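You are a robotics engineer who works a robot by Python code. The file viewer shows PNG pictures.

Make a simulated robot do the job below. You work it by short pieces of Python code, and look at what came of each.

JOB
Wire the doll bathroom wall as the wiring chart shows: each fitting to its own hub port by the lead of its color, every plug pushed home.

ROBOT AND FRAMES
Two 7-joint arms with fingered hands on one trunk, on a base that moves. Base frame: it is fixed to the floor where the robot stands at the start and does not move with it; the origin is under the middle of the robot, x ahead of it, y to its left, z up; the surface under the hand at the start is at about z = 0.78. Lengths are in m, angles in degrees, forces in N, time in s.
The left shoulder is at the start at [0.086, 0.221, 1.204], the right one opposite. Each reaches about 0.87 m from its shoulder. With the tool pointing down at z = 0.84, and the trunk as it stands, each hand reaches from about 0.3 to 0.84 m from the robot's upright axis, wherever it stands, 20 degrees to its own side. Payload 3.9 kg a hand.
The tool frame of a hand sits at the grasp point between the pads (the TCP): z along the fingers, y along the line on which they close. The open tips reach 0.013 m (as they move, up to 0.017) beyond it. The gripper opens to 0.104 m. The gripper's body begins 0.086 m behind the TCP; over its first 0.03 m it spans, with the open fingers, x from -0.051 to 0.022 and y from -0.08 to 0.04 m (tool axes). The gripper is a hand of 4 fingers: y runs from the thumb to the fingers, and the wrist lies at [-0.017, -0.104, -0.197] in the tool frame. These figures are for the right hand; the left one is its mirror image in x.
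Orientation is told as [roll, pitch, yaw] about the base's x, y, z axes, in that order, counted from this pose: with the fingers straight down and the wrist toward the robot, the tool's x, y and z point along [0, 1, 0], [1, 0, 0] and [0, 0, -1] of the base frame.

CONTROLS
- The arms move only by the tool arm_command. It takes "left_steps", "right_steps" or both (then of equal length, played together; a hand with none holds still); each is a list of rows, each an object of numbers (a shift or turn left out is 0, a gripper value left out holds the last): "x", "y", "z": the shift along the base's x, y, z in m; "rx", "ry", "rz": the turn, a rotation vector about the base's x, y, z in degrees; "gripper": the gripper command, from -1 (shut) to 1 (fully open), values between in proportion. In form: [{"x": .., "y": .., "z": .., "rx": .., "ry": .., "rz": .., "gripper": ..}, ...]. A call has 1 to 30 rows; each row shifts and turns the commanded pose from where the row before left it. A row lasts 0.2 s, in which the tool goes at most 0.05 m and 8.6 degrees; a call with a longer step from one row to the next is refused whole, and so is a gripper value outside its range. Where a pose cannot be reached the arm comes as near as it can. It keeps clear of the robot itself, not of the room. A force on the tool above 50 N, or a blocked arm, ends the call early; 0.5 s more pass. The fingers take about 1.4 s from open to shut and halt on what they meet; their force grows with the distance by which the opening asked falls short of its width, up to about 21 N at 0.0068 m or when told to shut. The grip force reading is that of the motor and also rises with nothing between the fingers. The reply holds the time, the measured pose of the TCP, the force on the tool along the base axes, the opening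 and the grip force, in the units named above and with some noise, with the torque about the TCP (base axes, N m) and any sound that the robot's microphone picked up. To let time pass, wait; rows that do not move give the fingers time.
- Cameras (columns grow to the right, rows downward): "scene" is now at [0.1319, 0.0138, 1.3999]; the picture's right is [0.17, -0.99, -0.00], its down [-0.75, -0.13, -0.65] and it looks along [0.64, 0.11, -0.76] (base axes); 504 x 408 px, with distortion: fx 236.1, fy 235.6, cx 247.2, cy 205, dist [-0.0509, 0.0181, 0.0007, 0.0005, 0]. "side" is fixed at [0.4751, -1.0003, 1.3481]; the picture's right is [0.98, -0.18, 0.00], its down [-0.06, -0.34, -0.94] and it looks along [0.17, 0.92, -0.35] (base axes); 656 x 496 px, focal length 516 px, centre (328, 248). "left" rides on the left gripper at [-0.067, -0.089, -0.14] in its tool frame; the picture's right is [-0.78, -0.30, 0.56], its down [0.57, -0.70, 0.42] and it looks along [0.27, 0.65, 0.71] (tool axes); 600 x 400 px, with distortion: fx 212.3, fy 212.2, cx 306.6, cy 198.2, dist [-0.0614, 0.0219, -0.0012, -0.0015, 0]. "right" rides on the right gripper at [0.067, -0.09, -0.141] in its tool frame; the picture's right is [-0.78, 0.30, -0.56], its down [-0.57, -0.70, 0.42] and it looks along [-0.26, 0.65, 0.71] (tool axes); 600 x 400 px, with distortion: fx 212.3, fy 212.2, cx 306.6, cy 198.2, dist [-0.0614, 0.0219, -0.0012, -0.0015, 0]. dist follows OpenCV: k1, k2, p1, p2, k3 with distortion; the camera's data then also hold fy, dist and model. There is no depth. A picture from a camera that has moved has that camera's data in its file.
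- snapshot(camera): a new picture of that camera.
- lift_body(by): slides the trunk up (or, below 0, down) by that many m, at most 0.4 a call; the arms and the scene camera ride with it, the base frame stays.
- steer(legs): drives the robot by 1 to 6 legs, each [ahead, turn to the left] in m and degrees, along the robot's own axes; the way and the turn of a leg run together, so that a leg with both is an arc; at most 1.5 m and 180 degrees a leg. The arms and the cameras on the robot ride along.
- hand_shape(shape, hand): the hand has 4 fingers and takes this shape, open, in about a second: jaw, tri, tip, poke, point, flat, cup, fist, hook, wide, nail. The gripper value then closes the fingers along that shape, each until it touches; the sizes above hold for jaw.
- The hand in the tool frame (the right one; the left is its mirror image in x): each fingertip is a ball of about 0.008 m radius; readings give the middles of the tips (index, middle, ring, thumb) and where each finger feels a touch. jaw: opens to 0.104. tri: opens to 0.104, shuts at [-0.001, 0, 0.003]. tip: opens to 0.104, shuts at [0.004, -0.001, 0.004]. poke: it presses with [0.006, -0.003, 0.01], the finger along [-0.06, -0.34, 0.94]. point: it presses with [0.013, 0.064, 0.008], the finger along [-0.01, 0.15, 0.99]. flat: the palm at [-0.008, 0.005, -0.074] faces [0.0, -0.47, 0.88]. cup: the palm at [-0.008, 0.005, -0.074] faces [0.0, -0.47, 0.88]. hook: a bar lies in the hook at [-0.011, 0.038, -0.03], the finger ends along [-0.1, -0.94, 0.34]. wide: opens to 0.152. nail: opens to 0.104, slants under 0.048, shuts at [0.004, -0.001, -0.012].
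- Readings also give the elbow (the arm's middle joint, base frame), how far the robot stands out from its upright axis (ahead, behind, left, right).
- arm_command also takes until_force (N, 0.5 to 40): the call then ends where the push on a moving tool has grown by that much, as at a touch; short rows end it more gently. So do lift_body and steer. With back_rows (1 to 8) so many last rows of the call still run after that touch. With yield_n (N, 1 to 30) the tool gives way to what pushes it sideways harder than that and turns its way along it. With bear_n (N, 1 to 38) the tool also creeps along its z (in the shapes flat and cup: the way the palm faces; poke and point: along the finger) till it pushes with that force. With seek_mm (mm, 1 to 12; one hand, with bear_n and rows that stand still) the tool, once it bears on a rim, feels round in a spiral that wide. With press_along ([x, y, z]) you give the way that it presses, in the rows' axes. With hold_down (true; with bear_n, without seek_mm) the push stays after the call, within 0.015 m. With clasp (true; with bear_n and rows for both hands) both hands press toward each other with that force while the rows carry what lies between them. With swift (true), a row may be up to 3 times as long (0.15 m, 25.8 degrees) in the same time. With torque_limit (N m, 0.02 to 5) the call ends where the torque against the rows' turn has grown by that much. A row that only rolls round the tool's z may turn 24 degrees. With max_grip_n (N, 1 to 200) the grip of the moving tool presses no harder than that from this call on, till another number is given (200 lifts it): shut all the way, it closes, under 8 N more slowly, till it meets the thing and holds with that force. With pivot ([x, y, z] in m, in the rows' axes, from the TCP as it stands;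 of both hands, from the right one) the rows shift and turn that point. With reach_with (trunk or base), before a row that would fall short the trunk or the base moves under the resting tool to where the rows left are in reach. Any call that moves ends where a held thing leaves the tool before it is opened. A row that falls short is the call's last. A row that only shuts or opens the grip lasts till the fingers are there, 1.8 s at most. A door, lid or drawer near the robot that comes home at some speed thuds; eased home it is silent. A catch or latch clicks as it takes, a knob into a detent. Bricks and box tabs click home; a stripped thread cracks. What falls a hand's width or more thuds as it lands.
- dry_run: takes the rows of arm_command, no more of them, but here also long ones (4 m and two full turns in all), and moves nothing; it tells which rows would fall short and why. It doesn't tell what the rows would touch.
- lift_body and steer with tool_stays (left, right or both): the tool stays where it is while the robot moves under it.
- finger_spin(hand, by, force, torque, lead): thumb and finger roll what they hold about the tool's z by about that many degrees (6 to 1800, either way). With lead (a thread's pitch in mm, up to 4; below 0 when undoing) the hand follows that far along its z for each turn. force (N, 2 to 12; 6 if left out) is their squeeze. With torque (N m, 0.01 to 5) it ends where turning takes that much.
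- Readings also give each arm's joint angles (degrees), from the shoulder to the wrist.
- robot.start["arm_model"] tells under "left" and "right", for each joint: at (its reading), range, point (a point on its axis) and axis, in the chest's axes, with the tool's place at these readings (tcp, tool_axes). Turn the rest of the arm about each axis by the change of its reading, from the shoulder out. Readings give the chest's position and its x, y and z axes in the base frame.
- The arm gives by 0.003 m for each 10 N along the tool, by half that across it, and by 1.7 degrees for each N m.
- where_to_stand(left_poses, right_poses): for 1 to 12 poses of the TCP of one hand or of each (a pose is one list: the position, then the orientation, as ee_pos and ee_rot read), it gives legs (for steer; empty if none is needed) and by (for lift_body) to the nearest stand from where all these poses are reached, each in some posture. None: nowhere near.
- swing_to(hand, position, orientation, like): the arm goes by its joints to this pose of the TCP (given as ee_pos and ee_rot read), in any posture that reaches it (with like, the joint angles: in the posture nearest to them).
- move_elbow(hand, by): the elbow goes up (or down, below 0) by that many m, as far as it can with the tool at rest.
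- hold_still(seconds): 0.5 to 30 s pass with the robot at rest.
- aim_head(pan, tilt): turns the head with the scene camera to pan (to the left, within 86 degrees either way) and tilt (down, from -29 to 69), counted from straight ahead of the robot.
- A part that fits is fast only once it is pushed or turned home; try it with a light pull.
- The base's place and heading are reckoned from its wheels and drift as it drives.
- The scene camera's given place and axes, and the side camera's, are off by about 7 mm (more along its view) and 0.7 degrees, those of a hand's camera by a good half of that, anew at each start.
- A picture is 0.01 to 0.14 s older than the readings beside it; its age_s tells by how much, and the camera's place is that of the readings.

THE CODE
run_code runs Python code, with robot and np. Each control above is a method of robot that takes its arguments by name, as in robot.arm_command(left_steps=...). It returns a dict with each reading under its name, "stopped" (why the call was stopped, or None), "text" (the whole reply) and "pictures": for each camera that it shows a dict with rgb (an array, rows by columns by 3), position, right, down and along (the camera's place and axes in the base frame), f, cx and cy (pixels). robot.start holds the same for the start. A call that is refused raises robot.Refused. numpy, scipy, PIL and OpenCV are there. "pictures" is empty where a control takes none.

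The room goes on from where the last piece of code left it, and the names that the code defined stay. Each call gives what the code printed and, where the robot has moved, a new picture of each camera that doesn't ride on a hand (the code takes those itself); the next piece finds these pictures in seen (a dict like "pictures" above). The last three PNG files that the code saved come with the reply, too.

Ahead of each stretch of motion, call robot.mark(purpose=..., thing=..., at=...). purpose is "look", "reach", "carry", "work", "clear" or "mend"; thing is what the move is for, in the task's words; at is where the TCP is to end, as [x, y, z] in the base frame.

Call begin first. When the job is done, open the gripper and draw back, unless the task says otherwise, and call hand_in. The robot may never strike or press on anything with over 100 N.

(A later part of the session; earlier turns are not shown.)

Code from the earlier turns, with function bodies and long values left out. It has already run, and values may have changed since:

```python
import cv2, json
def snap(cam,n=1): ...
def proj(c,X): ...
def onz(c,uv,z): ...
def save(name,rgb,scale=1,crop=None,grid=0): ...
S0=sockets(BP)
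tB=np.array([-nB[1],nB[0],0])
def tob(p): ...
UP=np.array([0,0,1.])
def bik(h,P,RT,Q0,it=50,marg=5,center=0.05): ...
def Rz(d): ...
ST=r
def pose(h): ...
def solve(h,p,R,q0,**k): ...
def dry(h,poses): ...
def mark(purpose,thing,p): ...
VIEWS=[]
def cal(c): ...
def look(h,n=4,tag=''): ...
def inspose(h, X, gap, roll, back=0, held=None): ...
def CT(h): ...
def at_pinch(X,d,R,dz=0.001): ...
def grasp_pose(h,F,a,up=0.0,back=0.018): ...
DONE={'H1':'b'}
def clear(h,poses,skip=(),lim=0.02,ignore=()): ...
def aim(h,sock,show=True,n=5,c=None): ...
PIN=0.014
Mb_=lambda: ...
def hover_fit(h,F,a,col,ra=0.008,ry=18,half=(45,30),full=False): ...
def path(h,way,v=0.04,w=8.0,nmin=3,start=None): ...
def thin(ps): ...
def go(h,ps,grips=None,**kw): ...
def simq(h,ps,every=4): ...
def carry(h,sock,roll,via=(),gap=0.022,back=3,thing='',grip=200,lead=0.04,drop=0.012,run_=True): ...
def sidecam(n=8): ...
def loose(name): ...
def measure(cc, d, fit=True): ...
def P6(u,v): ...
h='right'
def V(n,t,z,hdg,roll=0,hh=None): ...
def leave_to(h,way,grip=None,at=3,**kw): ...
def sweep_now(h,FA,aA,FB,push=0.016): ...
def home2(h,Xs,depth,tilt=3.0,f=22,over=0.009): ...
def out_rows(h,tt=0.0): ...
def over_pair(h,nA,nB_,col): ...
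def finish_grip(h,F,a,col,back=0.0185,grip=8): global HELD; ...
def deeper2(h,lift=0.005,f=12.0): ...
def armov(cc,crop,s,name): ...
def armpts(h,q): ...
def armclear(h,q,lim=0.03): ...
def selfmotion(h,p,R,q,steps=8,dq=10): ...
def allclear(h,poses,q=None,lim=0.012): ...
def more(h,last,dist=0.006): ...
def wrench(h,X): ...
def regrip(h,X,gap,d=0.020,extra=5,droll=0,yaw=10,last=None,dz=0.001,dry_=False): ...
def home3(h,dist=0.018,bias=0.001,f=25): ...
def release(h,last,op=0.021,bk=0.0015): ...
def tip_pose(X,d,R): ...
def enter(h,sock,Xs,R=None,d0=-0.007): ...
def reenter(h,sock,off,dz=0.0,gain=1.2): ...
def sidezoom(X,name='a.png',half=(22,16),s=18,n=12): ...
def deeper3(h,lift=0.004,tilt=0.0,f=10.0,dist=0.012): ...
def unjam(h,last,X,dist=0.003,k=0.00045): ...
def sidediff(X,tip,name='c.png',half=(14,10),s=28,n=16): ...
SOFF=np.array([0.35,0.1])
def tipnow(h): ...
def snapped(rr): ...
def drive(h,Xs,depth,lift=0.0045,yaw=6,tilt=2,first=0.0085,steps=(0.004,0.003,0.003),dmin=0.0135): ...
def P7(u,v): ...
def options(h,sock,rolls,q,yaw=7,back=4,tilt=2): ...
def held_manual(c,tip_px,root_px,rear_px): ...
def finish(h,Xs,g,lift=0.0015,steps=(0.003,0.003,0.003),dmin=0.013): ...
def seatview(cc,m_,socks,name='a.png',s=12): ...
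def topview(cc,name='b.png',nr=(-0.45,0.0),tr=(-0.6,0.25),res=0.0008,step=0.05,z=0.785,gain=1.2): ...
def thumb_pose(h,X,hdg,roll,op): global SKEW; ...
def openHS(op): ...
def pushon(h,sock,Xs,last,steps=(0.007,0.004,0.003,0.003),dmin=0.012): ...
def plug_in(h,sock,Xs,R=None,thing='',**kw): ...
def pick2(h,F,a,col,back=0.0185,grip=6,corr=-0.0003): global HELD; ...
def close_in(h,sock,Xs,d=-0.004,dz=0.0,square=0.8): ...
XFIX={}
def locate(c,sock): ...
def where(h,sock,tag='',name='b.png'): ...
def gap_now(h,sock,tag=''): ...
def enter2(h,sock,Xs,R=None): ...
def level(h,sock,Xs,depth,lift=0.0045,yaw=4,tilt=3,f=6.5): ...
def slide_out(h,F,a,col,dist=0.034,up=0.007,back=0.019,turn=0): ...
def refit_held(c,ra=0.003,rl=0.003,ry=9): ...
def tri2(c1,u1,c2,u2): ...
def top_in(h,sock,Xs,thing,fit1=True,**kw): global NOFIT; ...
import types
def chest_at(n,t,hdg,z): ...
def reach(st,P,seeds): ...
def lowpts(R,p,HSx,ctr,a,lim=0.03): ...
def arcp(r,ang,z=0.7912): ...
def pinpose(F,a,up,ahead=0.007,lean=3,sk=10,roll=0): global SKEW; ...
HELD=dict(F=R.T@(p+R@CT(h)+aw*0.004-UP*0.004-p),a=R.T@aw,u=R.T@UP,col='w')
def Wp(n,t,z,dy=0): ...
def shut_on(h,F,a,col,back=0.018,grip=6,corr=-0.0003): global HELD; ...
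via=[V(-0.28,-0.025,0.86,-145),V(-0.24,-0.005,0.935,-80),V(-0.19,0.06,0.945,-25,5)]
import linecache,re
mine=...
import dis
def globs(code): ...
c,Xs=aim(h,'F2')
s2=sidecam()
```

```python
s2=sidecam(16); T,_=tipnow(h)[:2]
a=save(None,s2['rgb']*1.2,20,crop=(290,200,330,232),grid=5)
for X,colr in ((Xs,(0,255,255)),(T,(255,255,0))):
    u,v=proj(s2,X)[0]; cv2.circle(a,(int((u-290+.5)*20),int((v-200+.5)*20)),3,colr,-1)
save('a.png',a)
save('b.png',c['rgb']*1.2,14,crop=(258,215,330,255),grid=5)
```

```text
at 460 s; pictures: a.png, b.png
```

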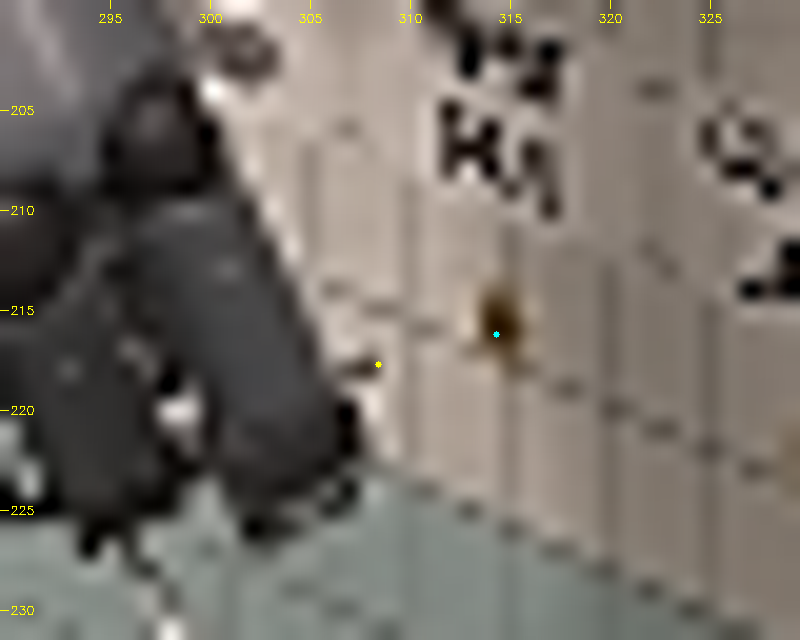

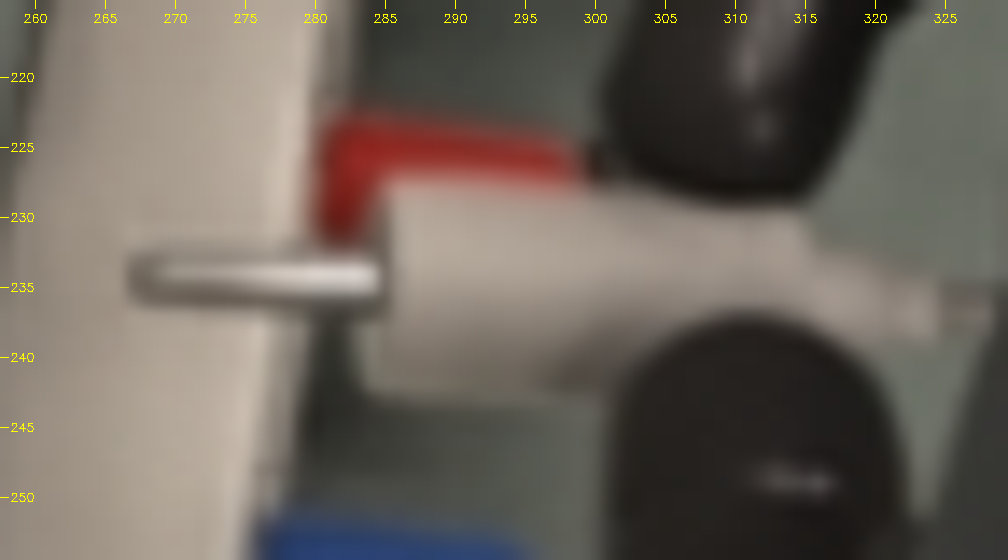

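```python
mark('work','white plug into the vent fan socket',at_pinch(Xs,0.015,pose(h)[1],0.004)[0])
c,Xs2=close_in(h,'F2',Xs); print('moved',((Xs2-Xs)@Mb_().T*1e3).round(1))
Xs=(Xs+2*Xs2)/3; XFIX['F2']=Xs
sidediff(Xs,tipnow(h))
```

```text
{}
t 461.4 stop None | pinch(b) [-0.04    0.1527  0.9297] F(b) [-0.5 -0.7 -0.4] open 0.0044 grip 4.4 q [79, 43, -86, 34, -102, 97, -1]
    > right_touch: [[0.0049, 0.0032, -0.0105], -, -, [0.002, -0.0065, -0.0086]]
    > right joints allow a turn about the tool's z of: [150.0, -210.0]
    > stops so far: 1
held fit 0.17 [-1.74  0.44  5.  ] F [ 0.0172 -0.0093 -0.0023] a [ 0.807 -0.455  0.377] tip px [267.6 236.2]
loc [] lines 45 inl 44 shift(b) [ 2.92 -1.83  0.33] rot [-0.01  0.2  -0.09] res 
tip - socket [-6.23  1.63  0.58] axis [6.  6.5] ring off (np.float64(3.05), np.float64(0.13))
moved [-1.5  1.7  0.1]
at 461 s; pictures: scene, side, b.png, c.png
```

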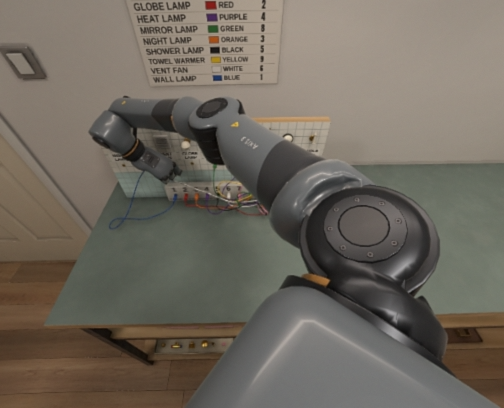

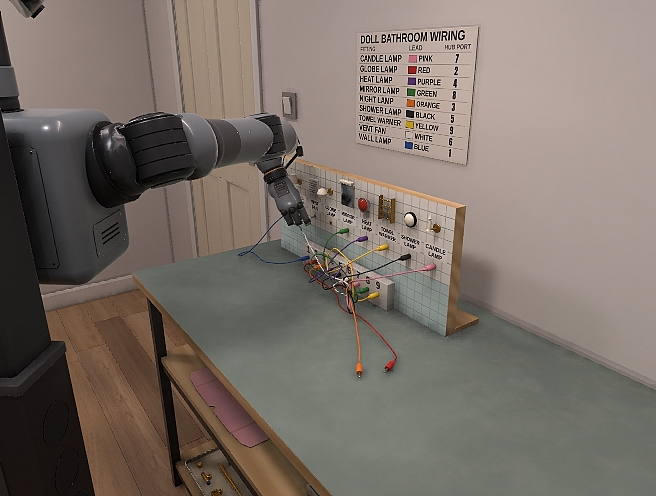

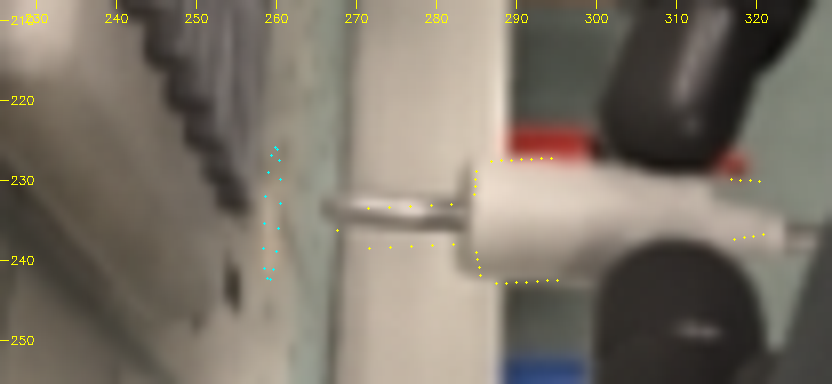

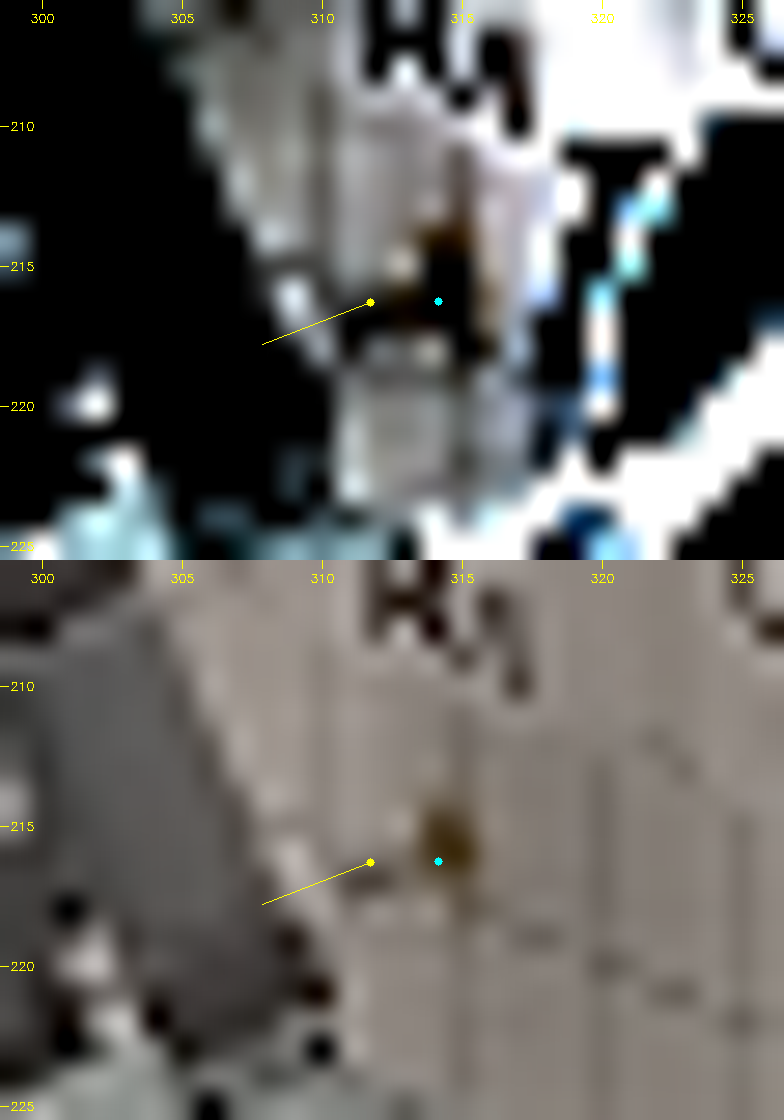

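```python
print(SOFF)
c=look(h,12,tag='F2 mouth'); cc=cal(c)
a=save(None,(c['rgb']-60)*1.7,16,crop=(250,218,322,252),grid=5); save('a.png',a)
rg=c['rgb'][:,:,0]-c['rgb'][:,:,2]; rg=(rg-np.median(rg[220:250,255:264]))*12+128
save('b.png',np.dstack([rg]*3),22,crop=(248,218,276,252),grid=5)
print(proj(cc,Xs),proj(cc,Xs2),proj(cc,locate(c,'F2')))
```

```text
[0.35 0.1 ]
[[258.90198856 233.3547913 ]] [[259.5094035  234.08138117]] [[259.52047533 234.08104323]]
at 461 s; pictures: a.png, b.png
```

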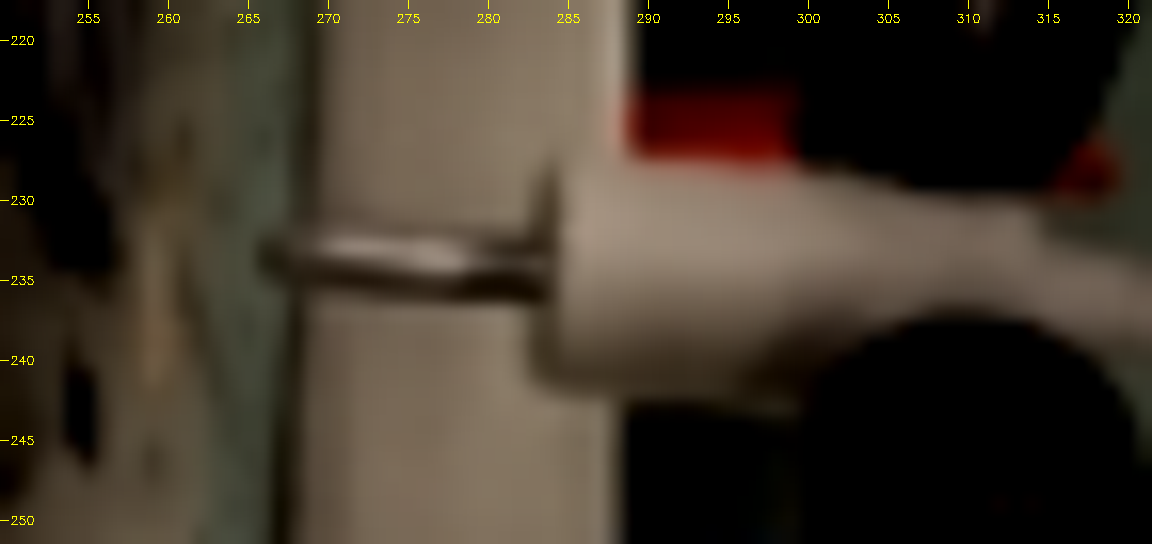

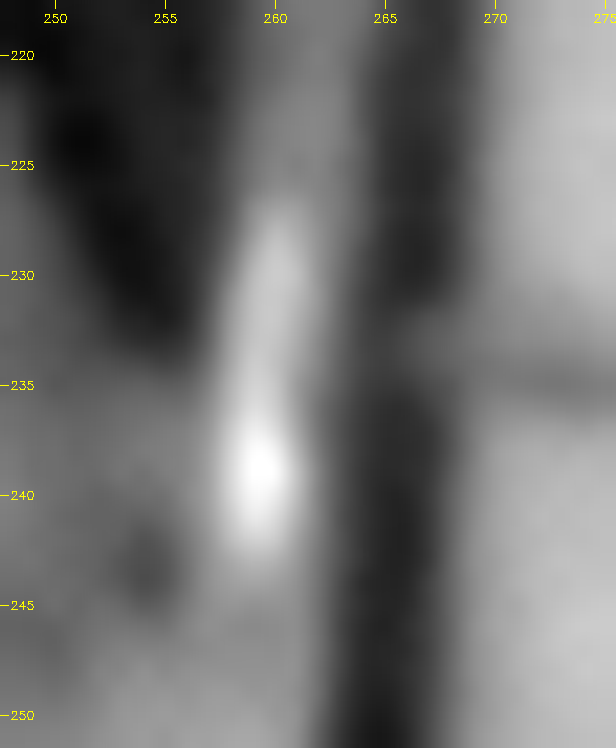

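```python
F_,a_=held_manual(c,(265.3,233.4),(283.7,234.5),(314,236.7))
Xs=Xs2+tB*0.0002; XFIX['F2']=Xs
T,aa=tipnow(h)[:2]; print(((T-Xs)@Mb_().T*1e3).round(2),np.degrees([aa@tB,aa[2]]).round(1))
s2=sidecam(40); crop=(304,208,322,224)
a=save(None,(s2['rgb']-60)*2.2,44,crop=crop,grid=2)
for X,colr in ((Xs,(0,255,255)),(T,(255,255,0)),(T-aa*PIN,(255,255,0))):
    u,v=proj(s2,X)[0]; print(u,v); cv2.circle(a,(int((u-crop[0]+.5)*44),int((v-crop[1]+.5)*44)),3,colr,-1)
save('a.png',a)
g_=s2['rgb'].mean(2); print(np.arange(307,318)); 
for v in range(212,222): print(v,g_[v,307:318].round().astype(int))
```

```text
manual F [ 0.0188 -0.0095 -0.0016] a [ 0.859 -0.339  0.383]
[-4.43 -0.74  0.43] [-1.3  5.4]
313.5011936332958 216.12917432833822
312.3337422070773 216.31654288853923
308.1306091987548 217.6093162098634
[307 308 309 310 311 312 313 314 315 316 317]
212 [136 120 120 100 119 108  99  93  73  87  92]
213 [114 124 121 101 117 110 101 103  72  97  90]
214 [ 62 137 124 102 118 110  98  73  66  95  89]
215 [ 46  94  98  98 118 112 120  31  38  98  93]
216 [ 48  96 156  93  99  86  75  27  19  82  93]
217 [ 52  46 135 116  47  39  71  61  48  85  87]
218 [ 44  41  86 130  83 111  98 110  54  68  85]
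219 [ 42  28  11  86 105  97  94  90  73  98  72]
220 [ 34  31  21  56 113 105 103 103  82  93  92]
221 [ 31  24  14   3 124 106 101  96  85  97  92]
at 461 s; pictures: a.png
```

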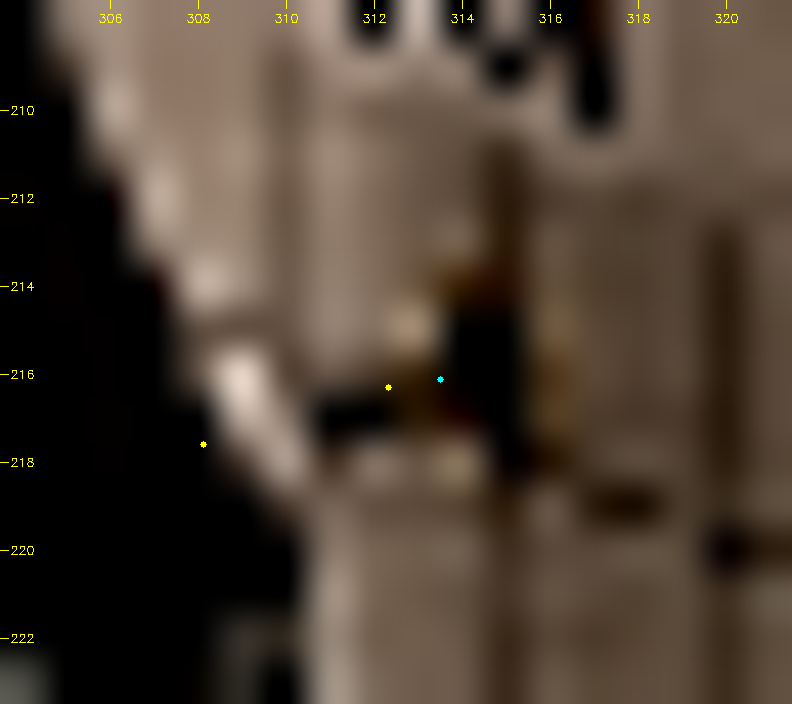

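```python
NOFIT=True
try:
    done,last,off,Xs_=plug_in(h,'F2',Xs+UP*0.0004,None,'white plug into the vent fan socket',yaw=3,tilt=2)
finally: NOFIT=False
print(done,off)
```

```text
t 462.4 stop None | pinch(b) [-0.0308  0.1533  0.9303] F(b) [-3.7 -0.4 -0.5] open 0.0045 grip 4.4 q [79, 41, -86, 30, -102, 96, -4]
    > right_touch: [[0.0049, 0.0029, -0.0103], -, -, [0.0029, -0.0077, -0.0085]]
    > right joints allow a turn about the tool's z of: [160.0, -210.0]
    > stops so far: 1
by picture [ 4.69 -0.15  0.98] axis [-1.2  5.4] cam n -0.0117
{'board': (-1, 'tIP')}
t 463.8 stop None | pinch(b) [-0.028   0.1512  0.934 ] F(b) [-3.4 -0.1 -3.3] open 0.0034 grip 20.9 q [79, 40, -86, 28, -102, 96, -1]
    > right_touch: [[0.0066, 0.0029, -0.0084], -, -, [0.0018, -0.0067, -0.0083]]
    > right joints allow a turn about the tool's z of: [150.0, -210.0]
    > stops so far: 1
F(b) [-3.4 -0.1 -3.3] M about pin [ 0.033 -0.028  0.015] index [-29.2 -13.1   3.4] thumb [-31.3   8.6   5.1]
by picture [ 7.57 -3.72  5.91] axis [-3.7  7.4] cam n -0.0128
shift mm [ 0.  -0.3 -0.6]
t 464.6 stop None | pinch(b) [-0.0227  0.1537  0.9336] F(b) [-8.2 -0.9 -2.4] open 0.0032 grip 21.0 q [79, 38, -86, 25, -103, 96, -3]
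    > right_touch: [[0.0054, 0.0033, -0.0087], -, -, [0.0006, -0.0067, -0.0088]]
    > right joints allow a turn about the tool's z of: [150.0, -210.0]
    > stops so far: 1
F(b) [-8.2 -0.9 -2.4] M about pin [ 0.033  0.007 -0.03 ] index [-25.  -10.6   3. ] thumb [-26.7  10.    5.2]
shift mm [0.  0.5 0.1]
t 465.4 stop None | pinch(b) [-0.0181  0.1524  0.9343] F(b) [-9.1 -0.5 -1.2] open 0.0032 grip 20.8 q [79, 37, -86, 22, -103, 95, -5]
    > right_touch: [[0.0044, 0.0033, -0.0078], -, -, [0.0016, -0.0062, -0.0086]]
    > right joints allow a turn about the tool's z of: [150.0, -210.0]
    > heard: snap
    > stops so far: 1
F(b) [-9.1 -0.5 -1.2] M about pin [-0.022  0.002 -0.013] index [-20.4 -11.9   3.7] thumb [-23.5   8.9   5.9]
shift mm [0.  0.2 0. ]
t 466.1 stop None | pinch(b) [-0.0175  0.1538  0.9339] F(b) [-11.8  -3.3  -2.4] open 0.0032 grip 21.3 q [79, 36, -86, 21, -103, 95, -6]
    > right_touch: [[0.006, 0.0043, -0.008], -, -, [0.0007, -0.0062, -0.0087]]
    > right joints allow a turn about the tool's z of: [150.0, -210.0]
    > stops so far: 1
F(b) [-11.8  -3.3  -2.4] M about pin [-0.049 -0.046  0.028] index [-19.8 -10.5   3.3] thumb [-22.3   9.3   6.7]
gap mm 10.4 fit 0.24 [-5.4  0.1 -2.8]
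True 0.010367518965355989
at 466 s; pictures: scene, side, b.png, a.png, c.png
```

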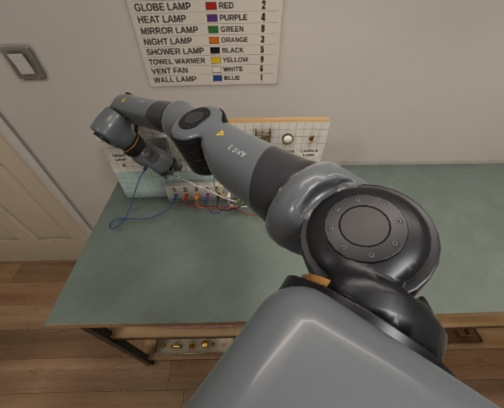

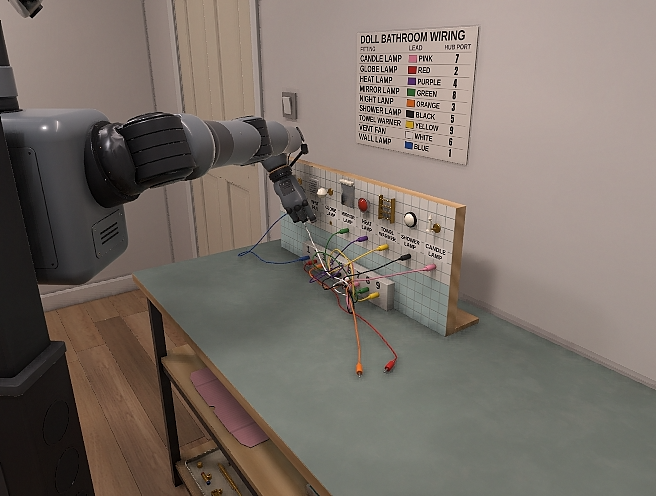

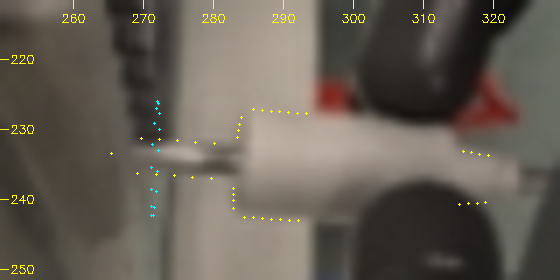

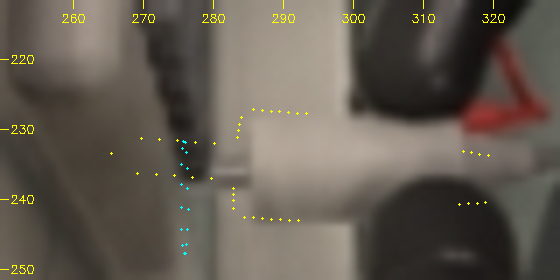

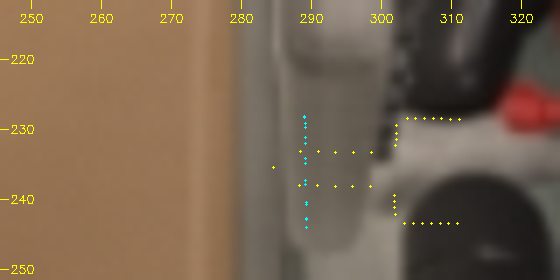

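```python
DONE['F2']='w'
s2=sidecam(12); save('a.png',s2['rgb']*1.3,12,crop=(340,320,410,390),grid=5)
cv=[v for v in VIEWS if v.get('tag')=='over rw'][-1]; cvv=cal(cv)
for nm,uv in (('desk leg',(176,101)),('desk drawers',(213,84)),('desk leg2',(129,83)),('stool top',(283,56))):
    print(nm,tob(onz(cvv,uv,0.45 if 'top' in nm else 0.0)).round(2))
```

```text
desk leg [-1.79  1.02  0.  ]
desk drawers [-1.83  1.58  0.  ]
desk leg2 [-2.3   1.01  0.  ]
stool top [-1.11  1.69  0.45]
at 466 s; pictures: a.png
```

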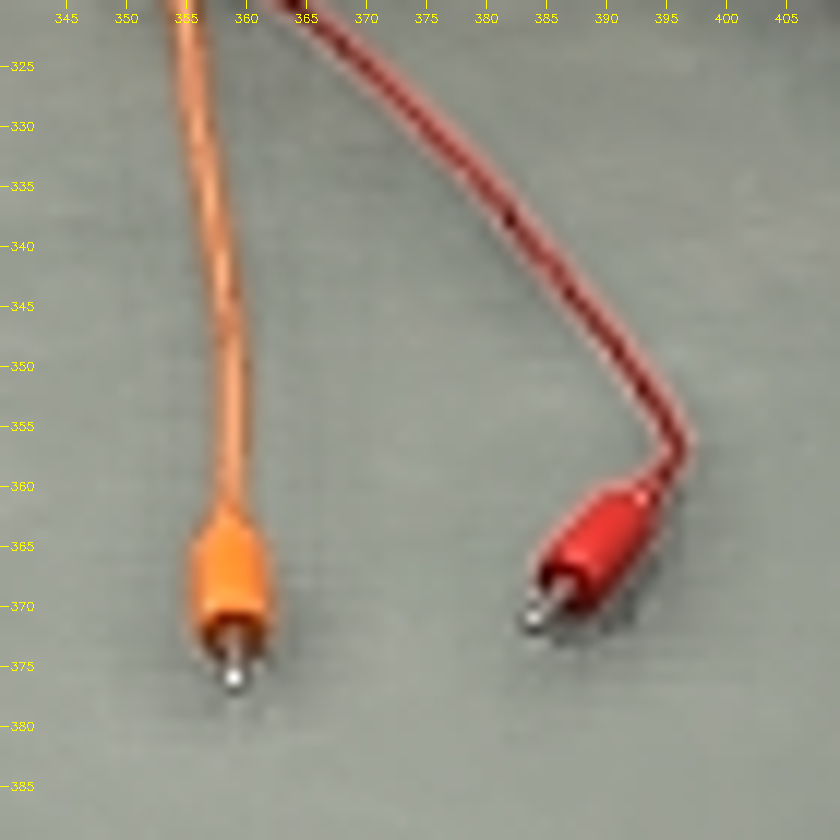

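```python
measure(s2,{'oB':((358.7,364.5),(359,375.5)),'rB':((391.5,362),(384,370.7))})
Fo,ao=loose('oB'); Fr,ar=loose('rB')
g=grasp_pose(h,Fo,ao); lo_=np.cross(UP,ao); ctr=Fo-ao*0.018
for nm,X in (('red tip',Fr+ar*PIN),('red face',Fr),('red rear',Fr-ar*0.024)): print(nm,round((X-ctr)@ao*1e3),round((X-ctr)@lo_*1e3))
TP={'F0':inspose(h,S0['F0'],-0.006,9,7),'F3':inspose(h,S0['F3'],-0.004,8,5),'r':grasp_pose(h,Fr,ar)}
def reach2(st,P,seed):
    o,Rc=chest_at(*st); p,R=P
    Q,e,Ps=bik('right',(Rc.T@(p-o))[None],(Rc.T@R)[None],np.array([seed],float),it=40,center=0.02,marg=3)
    return round(e[0]*1e3),Q[0].round().astype(int).tolist()
for st in [(-0.751,-0.13,90,1.198),(-0.751,-0.10,90,1.198),(-0.751,-0.07,90,1.198),(-0.751,-0.04,90,1.198),(-0.751,-0.05,78,1.198),(-0.751,-0.07,90,1.15)]:
    print(st,reach2(st,TP['F0'],[45,45,-86,40,-102,95,0]),reach2(st,TP['r'],[-20,100,-100,60,3,66,53]))
way=[V(-0.15,0.125,0.985,-6,6),V(-0.25,-0.08,0.975,-55),V(-0.25,-0.29,0.89,-112),grasp_pose(h,Fo,ao,0.05),grasp_pose(h,Fo,ao,0.02)]
ps,gr=leave_to(h,way); print(len(ps),allclear(h,ps)); print(dry(h,thin(ps))[:200]); simq(h,ps,5)
```

```text
oB [-0.241 -0.354] -126 0.26 [2.1 0.2 1.6]
rB [-0.189 -0.375] -156 0.34 [1.1 1.2 0.4]
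red tip 16 48
red face 4 55
red rear -17 67
(-0.751, -0.13, 90, 1.198) (0, [59, 77, -81, 27, -93, 91, -8]) (0, [-46, 70, -97, 41, 57, 94, 29])
(-0.751, -0.1, 90, 1.198) (0, [55, 85, -80, 40, -91, 90, -4]) (4, [-43, 57, -127, 22, 86, 103, 33])
(-0.751, -0.07, 90, 1.198) (0, [50, 92, -78, 49, -89, 88, -2]) (18, [-44, 56, -129, 22, 89, 103, 31])
(-0.751, -0.04, 90, 1.198) (0, [46, 98, -77, 57, -87, 86, 0]) (32, [-47, 55, -128, 22, 89, 101, 29])
(-0.751, -0.05, 78, 1.198) (0, [65, 78, -83, 46, -96, 92, -1]) (2, [-33, 65, -129, 22, 77, 102, 32])
(-0.751, -0.07, 90, 1.15) (0, [55, 96, -77, 52, -91, 93, -3]) (6, [-48, 58, -128, 22, 88, 108, 31])
25 {'board': (3, 'tIP'), 'plugF2': (4, 'idx')}
every row is in reach
right fingertips at the last pose, as now bent (base frame): [[0.684, -0.177, 0.809], [0.706, -0.15, 0.845], [0.718, -0.133, 0.844], [0.706, -0.177, 0.81]]
4 [85, 49, -95, 49, -92, 99, 9] 0.0 el [-0.26 -0.08  1.23] wr [-0.15  0.24  1.15]
9 [92, 71, -105, 88, -74, 102, 38] 0.0 el [-0.24 -0.18  1.28] wr [-0.22  0.14  1.16]
14 [80, 98, -102, 107, -64, 95, 65] 0.0 el [-0.27 -0.31  1.28] wr [-0.2  -0.01  1.14]
19 [52, 119, -99, 105, -50, 76, 63] 0.0 el [-0.33 -0.39  1.31] wr [-0.14 -0.21  1.09]
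24 [25, 108, -98, 85, -23, 64, 49] 0.0 el [-0.31 -0.38  1.27] wr [-0.11 -0.35  0.98]
at 466 s; pictures: scene, side
```

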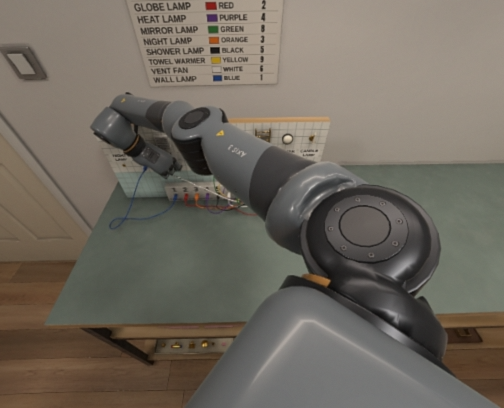

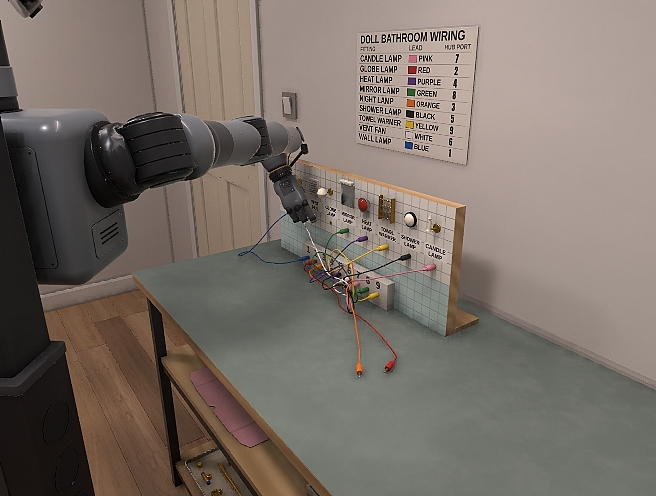

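```python
c=look(h,16,tag='F2 home'); save('a.png',c['rgb']*1.25,6,crop=(290,10,460,200),grid=10)
s2=sidecam(24); save('b.png',s2['rgb']*1.4,12,crop=(298,240,385,325),grid=5)
s=snap('scene',16); save('c.png',s['rgb']*1.3,9,crop=(165,165,290,240),grid=10)
```

```text
at 466 s; pictures: a.png, b.png, c.png
```

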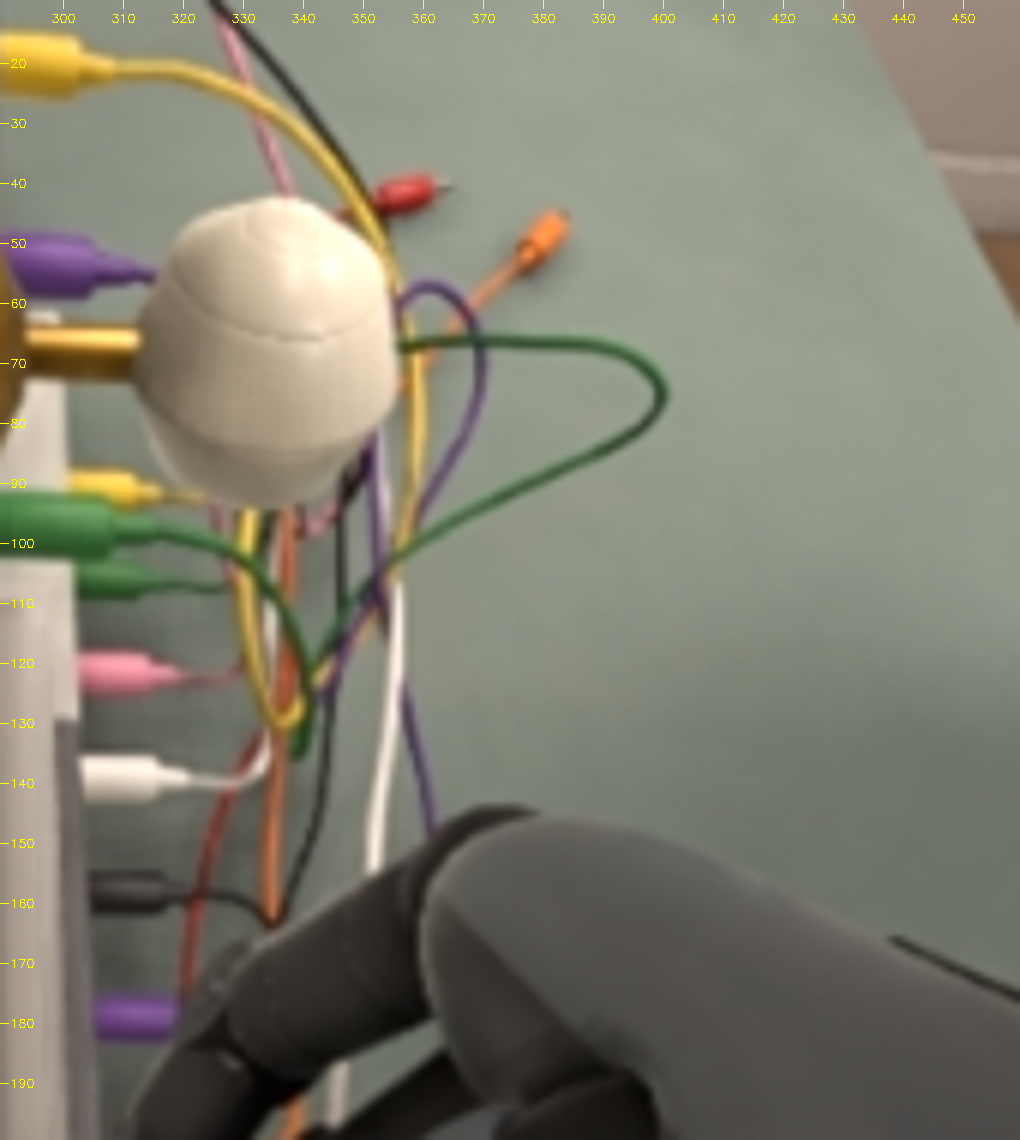

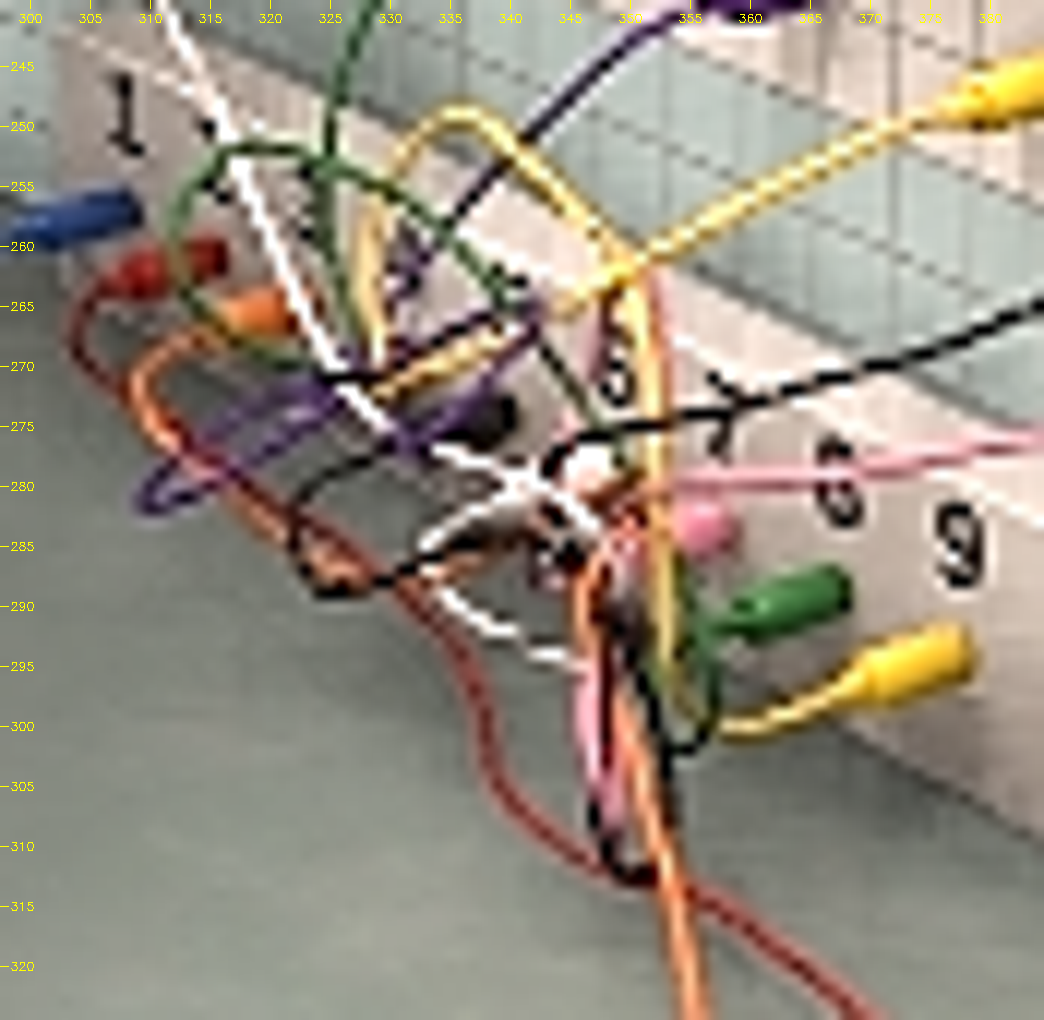

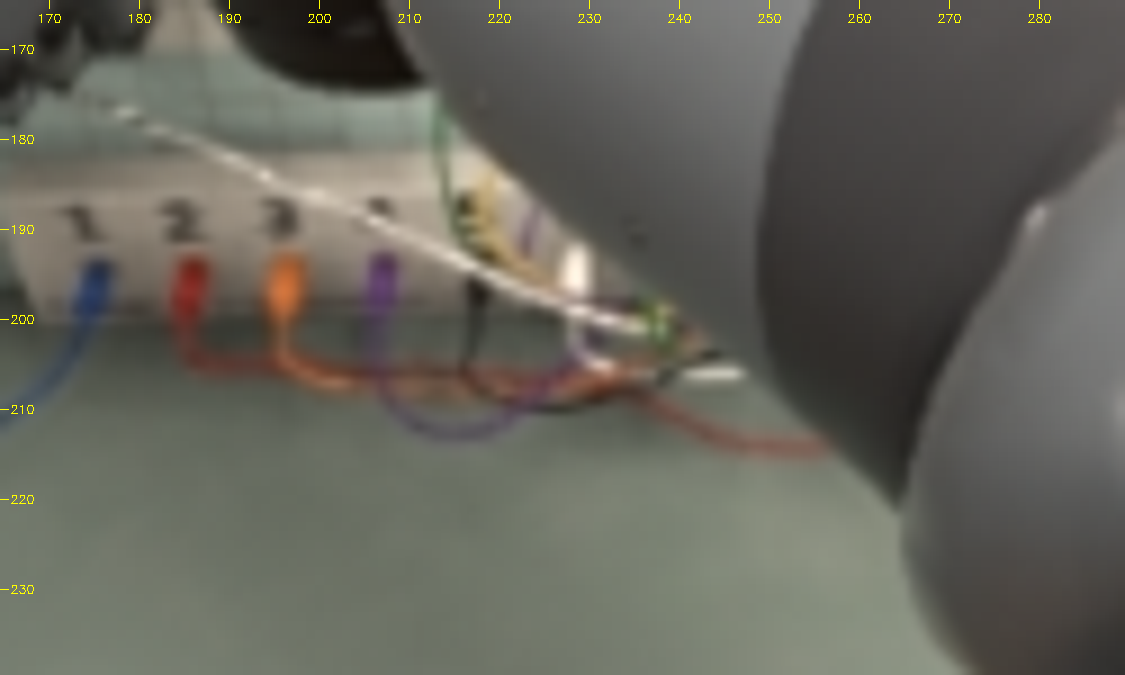

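```python
mark('clear','white plug in the vent fan socket',out_rows(h)[-1][0])
release(h,last)
way=[V(-0.15,0.125,0.985,-6,6),V(-0.255,-0.08,0.975,-55),V(-0.25,-0.29,0.89,-112),grasp_pose(h,Fo,ao,0.05),grasp_pose(h,Fo,ao,0.02)]
ps,gr=leave_to(h,way)
mark('reach','orange lead, free plug',grasp_pose(h,Fo,ao)[0])
go(h,ps,gr)
c,F_,a_=hover_fit(h,Fo,ao,'o',full=True)
s2=sidecam(16); save('c.png',s2['rgb']*1.25,7,crop=(270,190,400,320),grid=10)
```

```text
t 467.7 stop None | pinch(b) [-0.0191  0.1515  0.932 ] F(b) [-0.2  0.4  0. ] open 0.0226 grip 0.0 q [79, 38, -86, 23, -103, 96, -4]
    > right joints allow a turn about the tool's z of: [150.0, -210.0]
    > stops so far: 1
t 473.1 stop None | pinch(b) [-0.23   -0.3382  0.8117] F(b) [-0.5  0.  -1.1] open 0.0223 grip 0.0 q [40, 109, -114, 86, -24, 64, 49]
    > right joints allow a turn about the tool's z of: [210.0, -260.0]
    > stops so far: 1
plug fit 0.16 [-1.6  2.3  0.4] face(b) [-0.2382 -0.3543  0.786 ] heading(b) -125.7
at 473 s; pictures: scene, side, b.png, a.png, c.png
```

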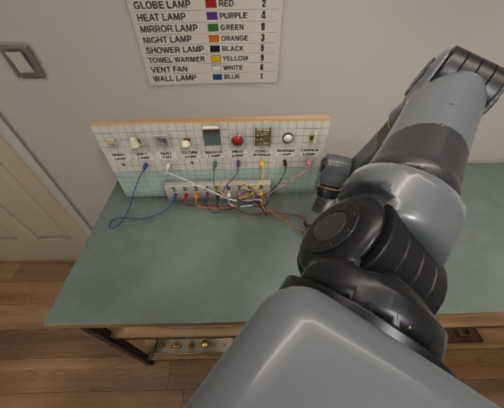

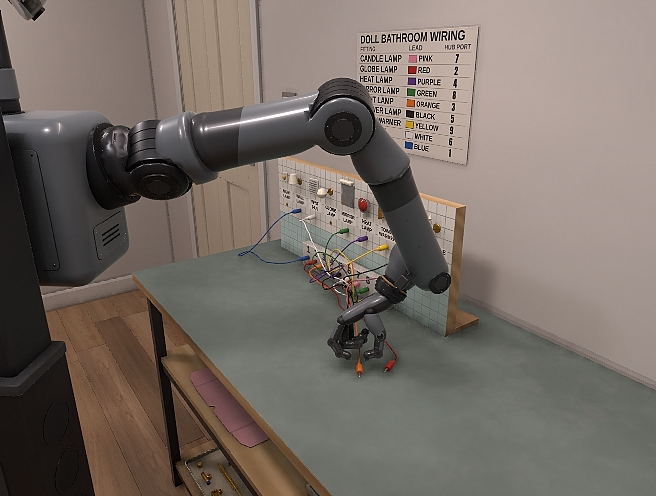

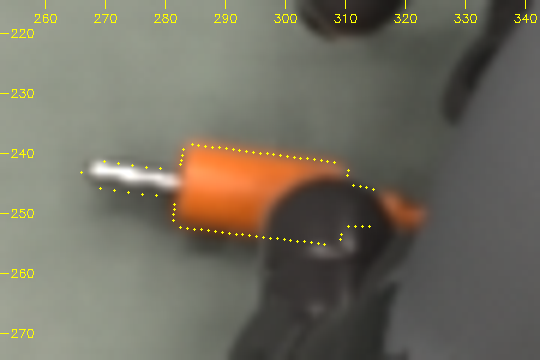

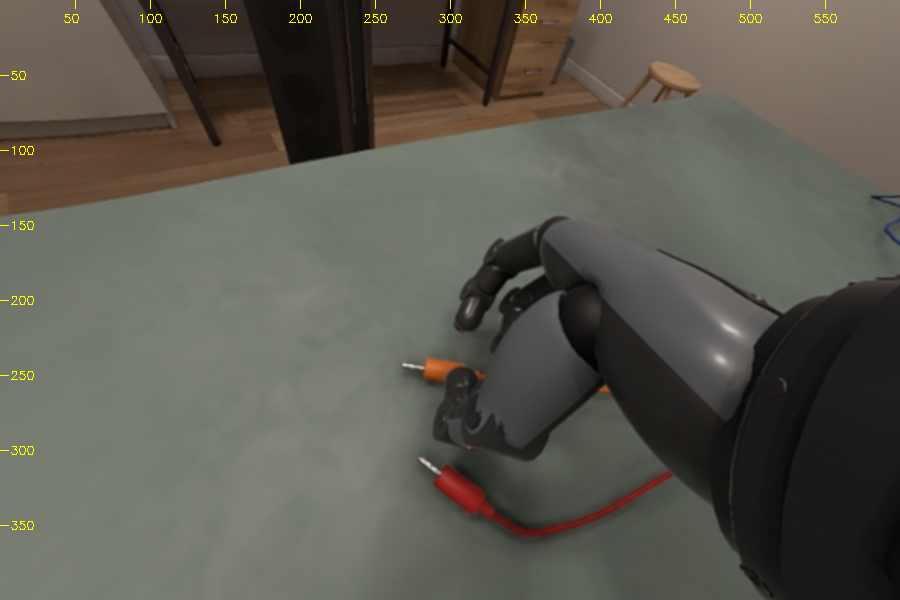

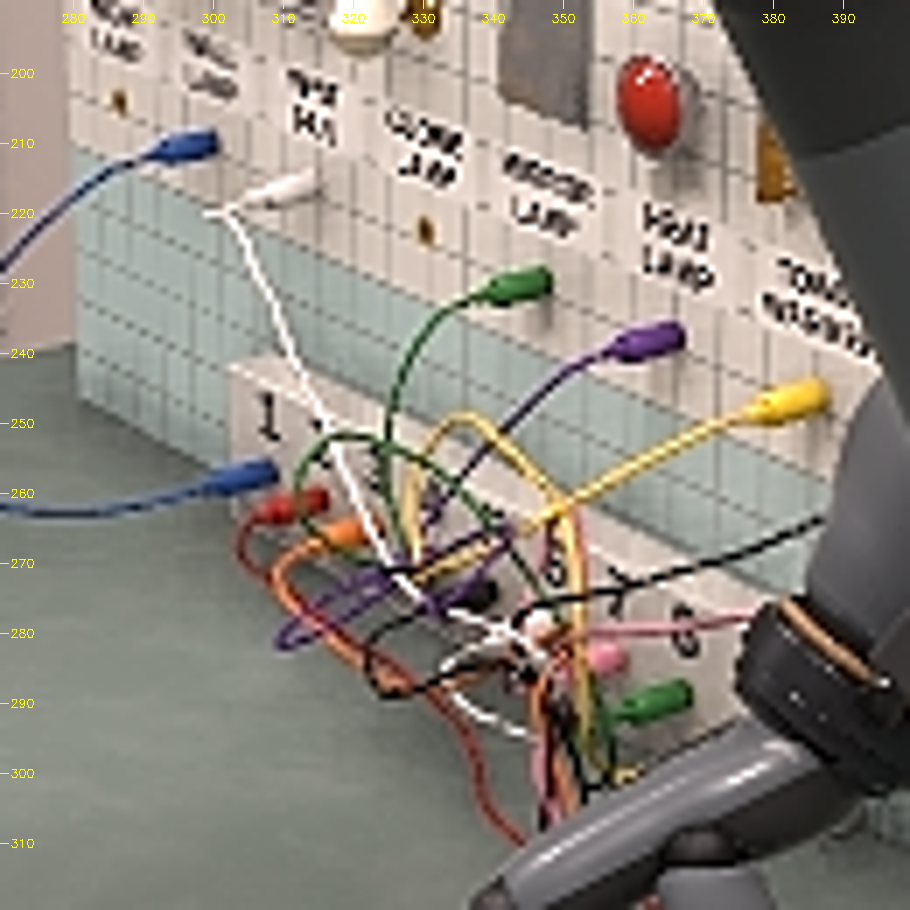

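```python
print('pole',tob(onz(cal(c),(143,96),0.0)).round(2),'cabinet',tob(onz(cal(c),(117,85),0.0)).round(2))
c,F_,a_=pick2(h,F_,a_,'o',back=0.0188)
print(HELD)
```

```text
pole [-1.75 -0.47  0.  ] cabinet [-1.91 -0.59  0.  ]
down z 0.7904 [[0.0041, 0.0206, -0.0054], None, None, None]
t 476.0 stop None | pinch(b) [-0.2278 -0.338   0.7903] F(b) [-0.5  0.2  1.5] open 0.0079 grip 6.3 q [39, 105, -114, 83, -21, 62, 47]
    > right_touch: [[0.0046, 0.0037, -0.0098], -, -, [-0.0005, -0.0084, -0.0093]]
    > right joints allow a turn about the tool's z of: [210.0, -260.0]
    > stops so far: 1
held fit 0.23 [-0.26  0.73  4.17] F [ 0.0187 -0.0081 -0.0014] a [ 0.854 -0.342  0.392] tip px [266.2 232.2]
{'F': array([ 0.01874083, -0.00821308, -0.00160988]), 'a': array([ 0.85407048, -0.34217639,  0.39176386]), 'u': array([ 0.37511066, -0.11661075, -0.91961618]), 'col': 'o'}
at 476 s; pictures: scene, side, b.png
```

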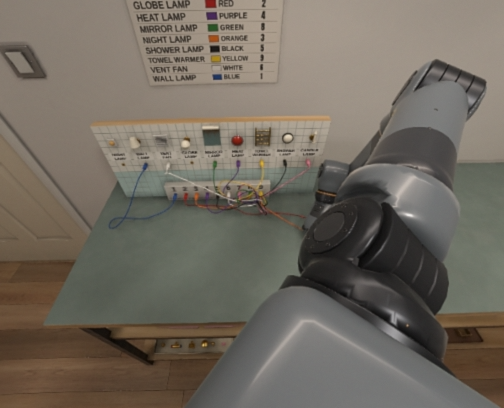

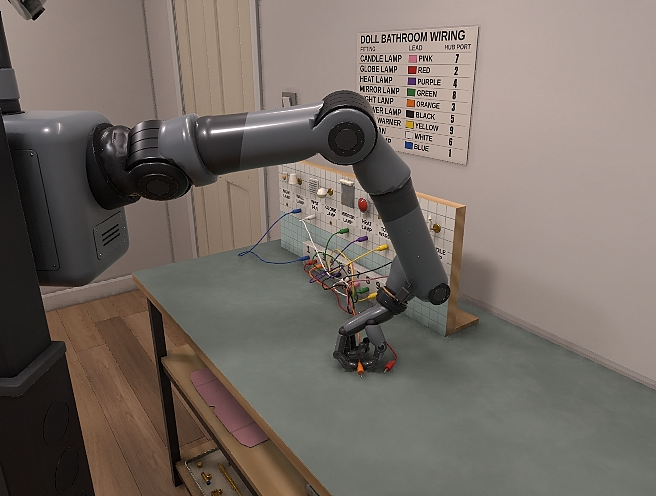

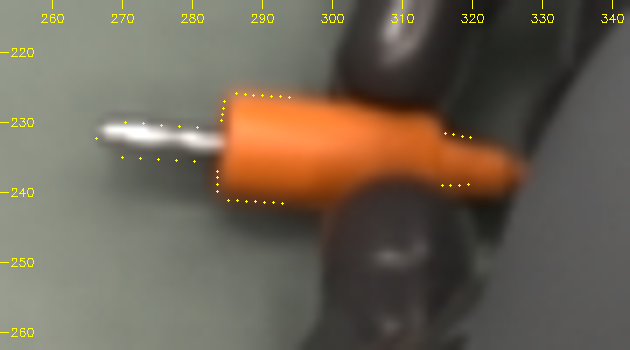

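```python
p,R=pose(h); lift=[(p+UP*0.007,R),(p+UP*0.02,R)]
pre=V(-0.235,-0.312,0.945,-42,2)
ps=lift+path(h,[V(-0.228,-0.325,0.865,-100),pre],start=lift[-1]); print(len(ps),allclear(h,ps[2:],lim=0.04))
q=np.array(ST['right_joint angles'])
for p_,R_ in ps: q,e=solve(h,p_,R_,q,it=14,center=0.03,marg=2)
bx=np.r_[ST['robot x, y, heading'][:2],0]; pts=armpts(h,q)
for ang in (0,11,22,33,44):
    Rr=Rz(ang); P=(bx+Rr@(pre[0]-bx),Rr@pre[1]); print(ang,tob(P[0]+P[1]@CT(h)).round(3),clear(h,[P],lim=0.08),'arm max n',round(max(tob(bx+Rr@(x-bx))[0]+r_ for _,x,r_ in pts),3))
for hdg in (90,95,100,105):
    print(hdg,reach2((-0.751,-0.13,hdg,1.198),inspose(h,S0['F0'],-0.004,9,7),[45,45,-86,40,-102,95,0]),reach2((-0.751,-0.13,hdg,1.198),inspose(h,S0['F0'],-0.004,14,7),[45,45,-86,40,-102,95,0]))
print(reach2((-0.751,-0.13,50.8,1.198),inspose(h,S0['F2'],-0.004,9,7),[79,45,-86,40,-102,95,0]))
```

```text
14 {'table': (31, 'rPIP'), 'candle': (33, 'wrist'), 'A_candle': (38, 'w6o')}
0 [-0.235 -0.312  0.945] {} arm max n -0.13
11 [-0.21  -0.21   0.945] {} arm max n -0.12
22 [-0.204 -0.105  0.945] {} arm max n -0.131
33 [-0.219 -0.001  0.945] {} arm max n -0.164
44 [-0.253  0.098  0.945] {} arm max n -0.218
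90 (0, [59, 76, -81, 27, -93, 91, -8]) (0, [56, 82, -79, 35, -91, 87, -4])
95 (0, [52, 85, -80, 32, -89, 90, -7]) (0, [48, 89, -77, 39, -86, 85, -4])
100 (0, [43, 91, -78, 35, -83, 87, -7]) (0, [39, 96, -76, 41, -79, 82, -5])
105 (0, [33, 97, -79, 36, -74, 84, -9]) (0, [30, 101, -79, 43, -68, 78, -7])
(0, [80, 41, -92, 28, -98, 92, -7])
at 476 s; pictures: none, as the robot has not moved
```

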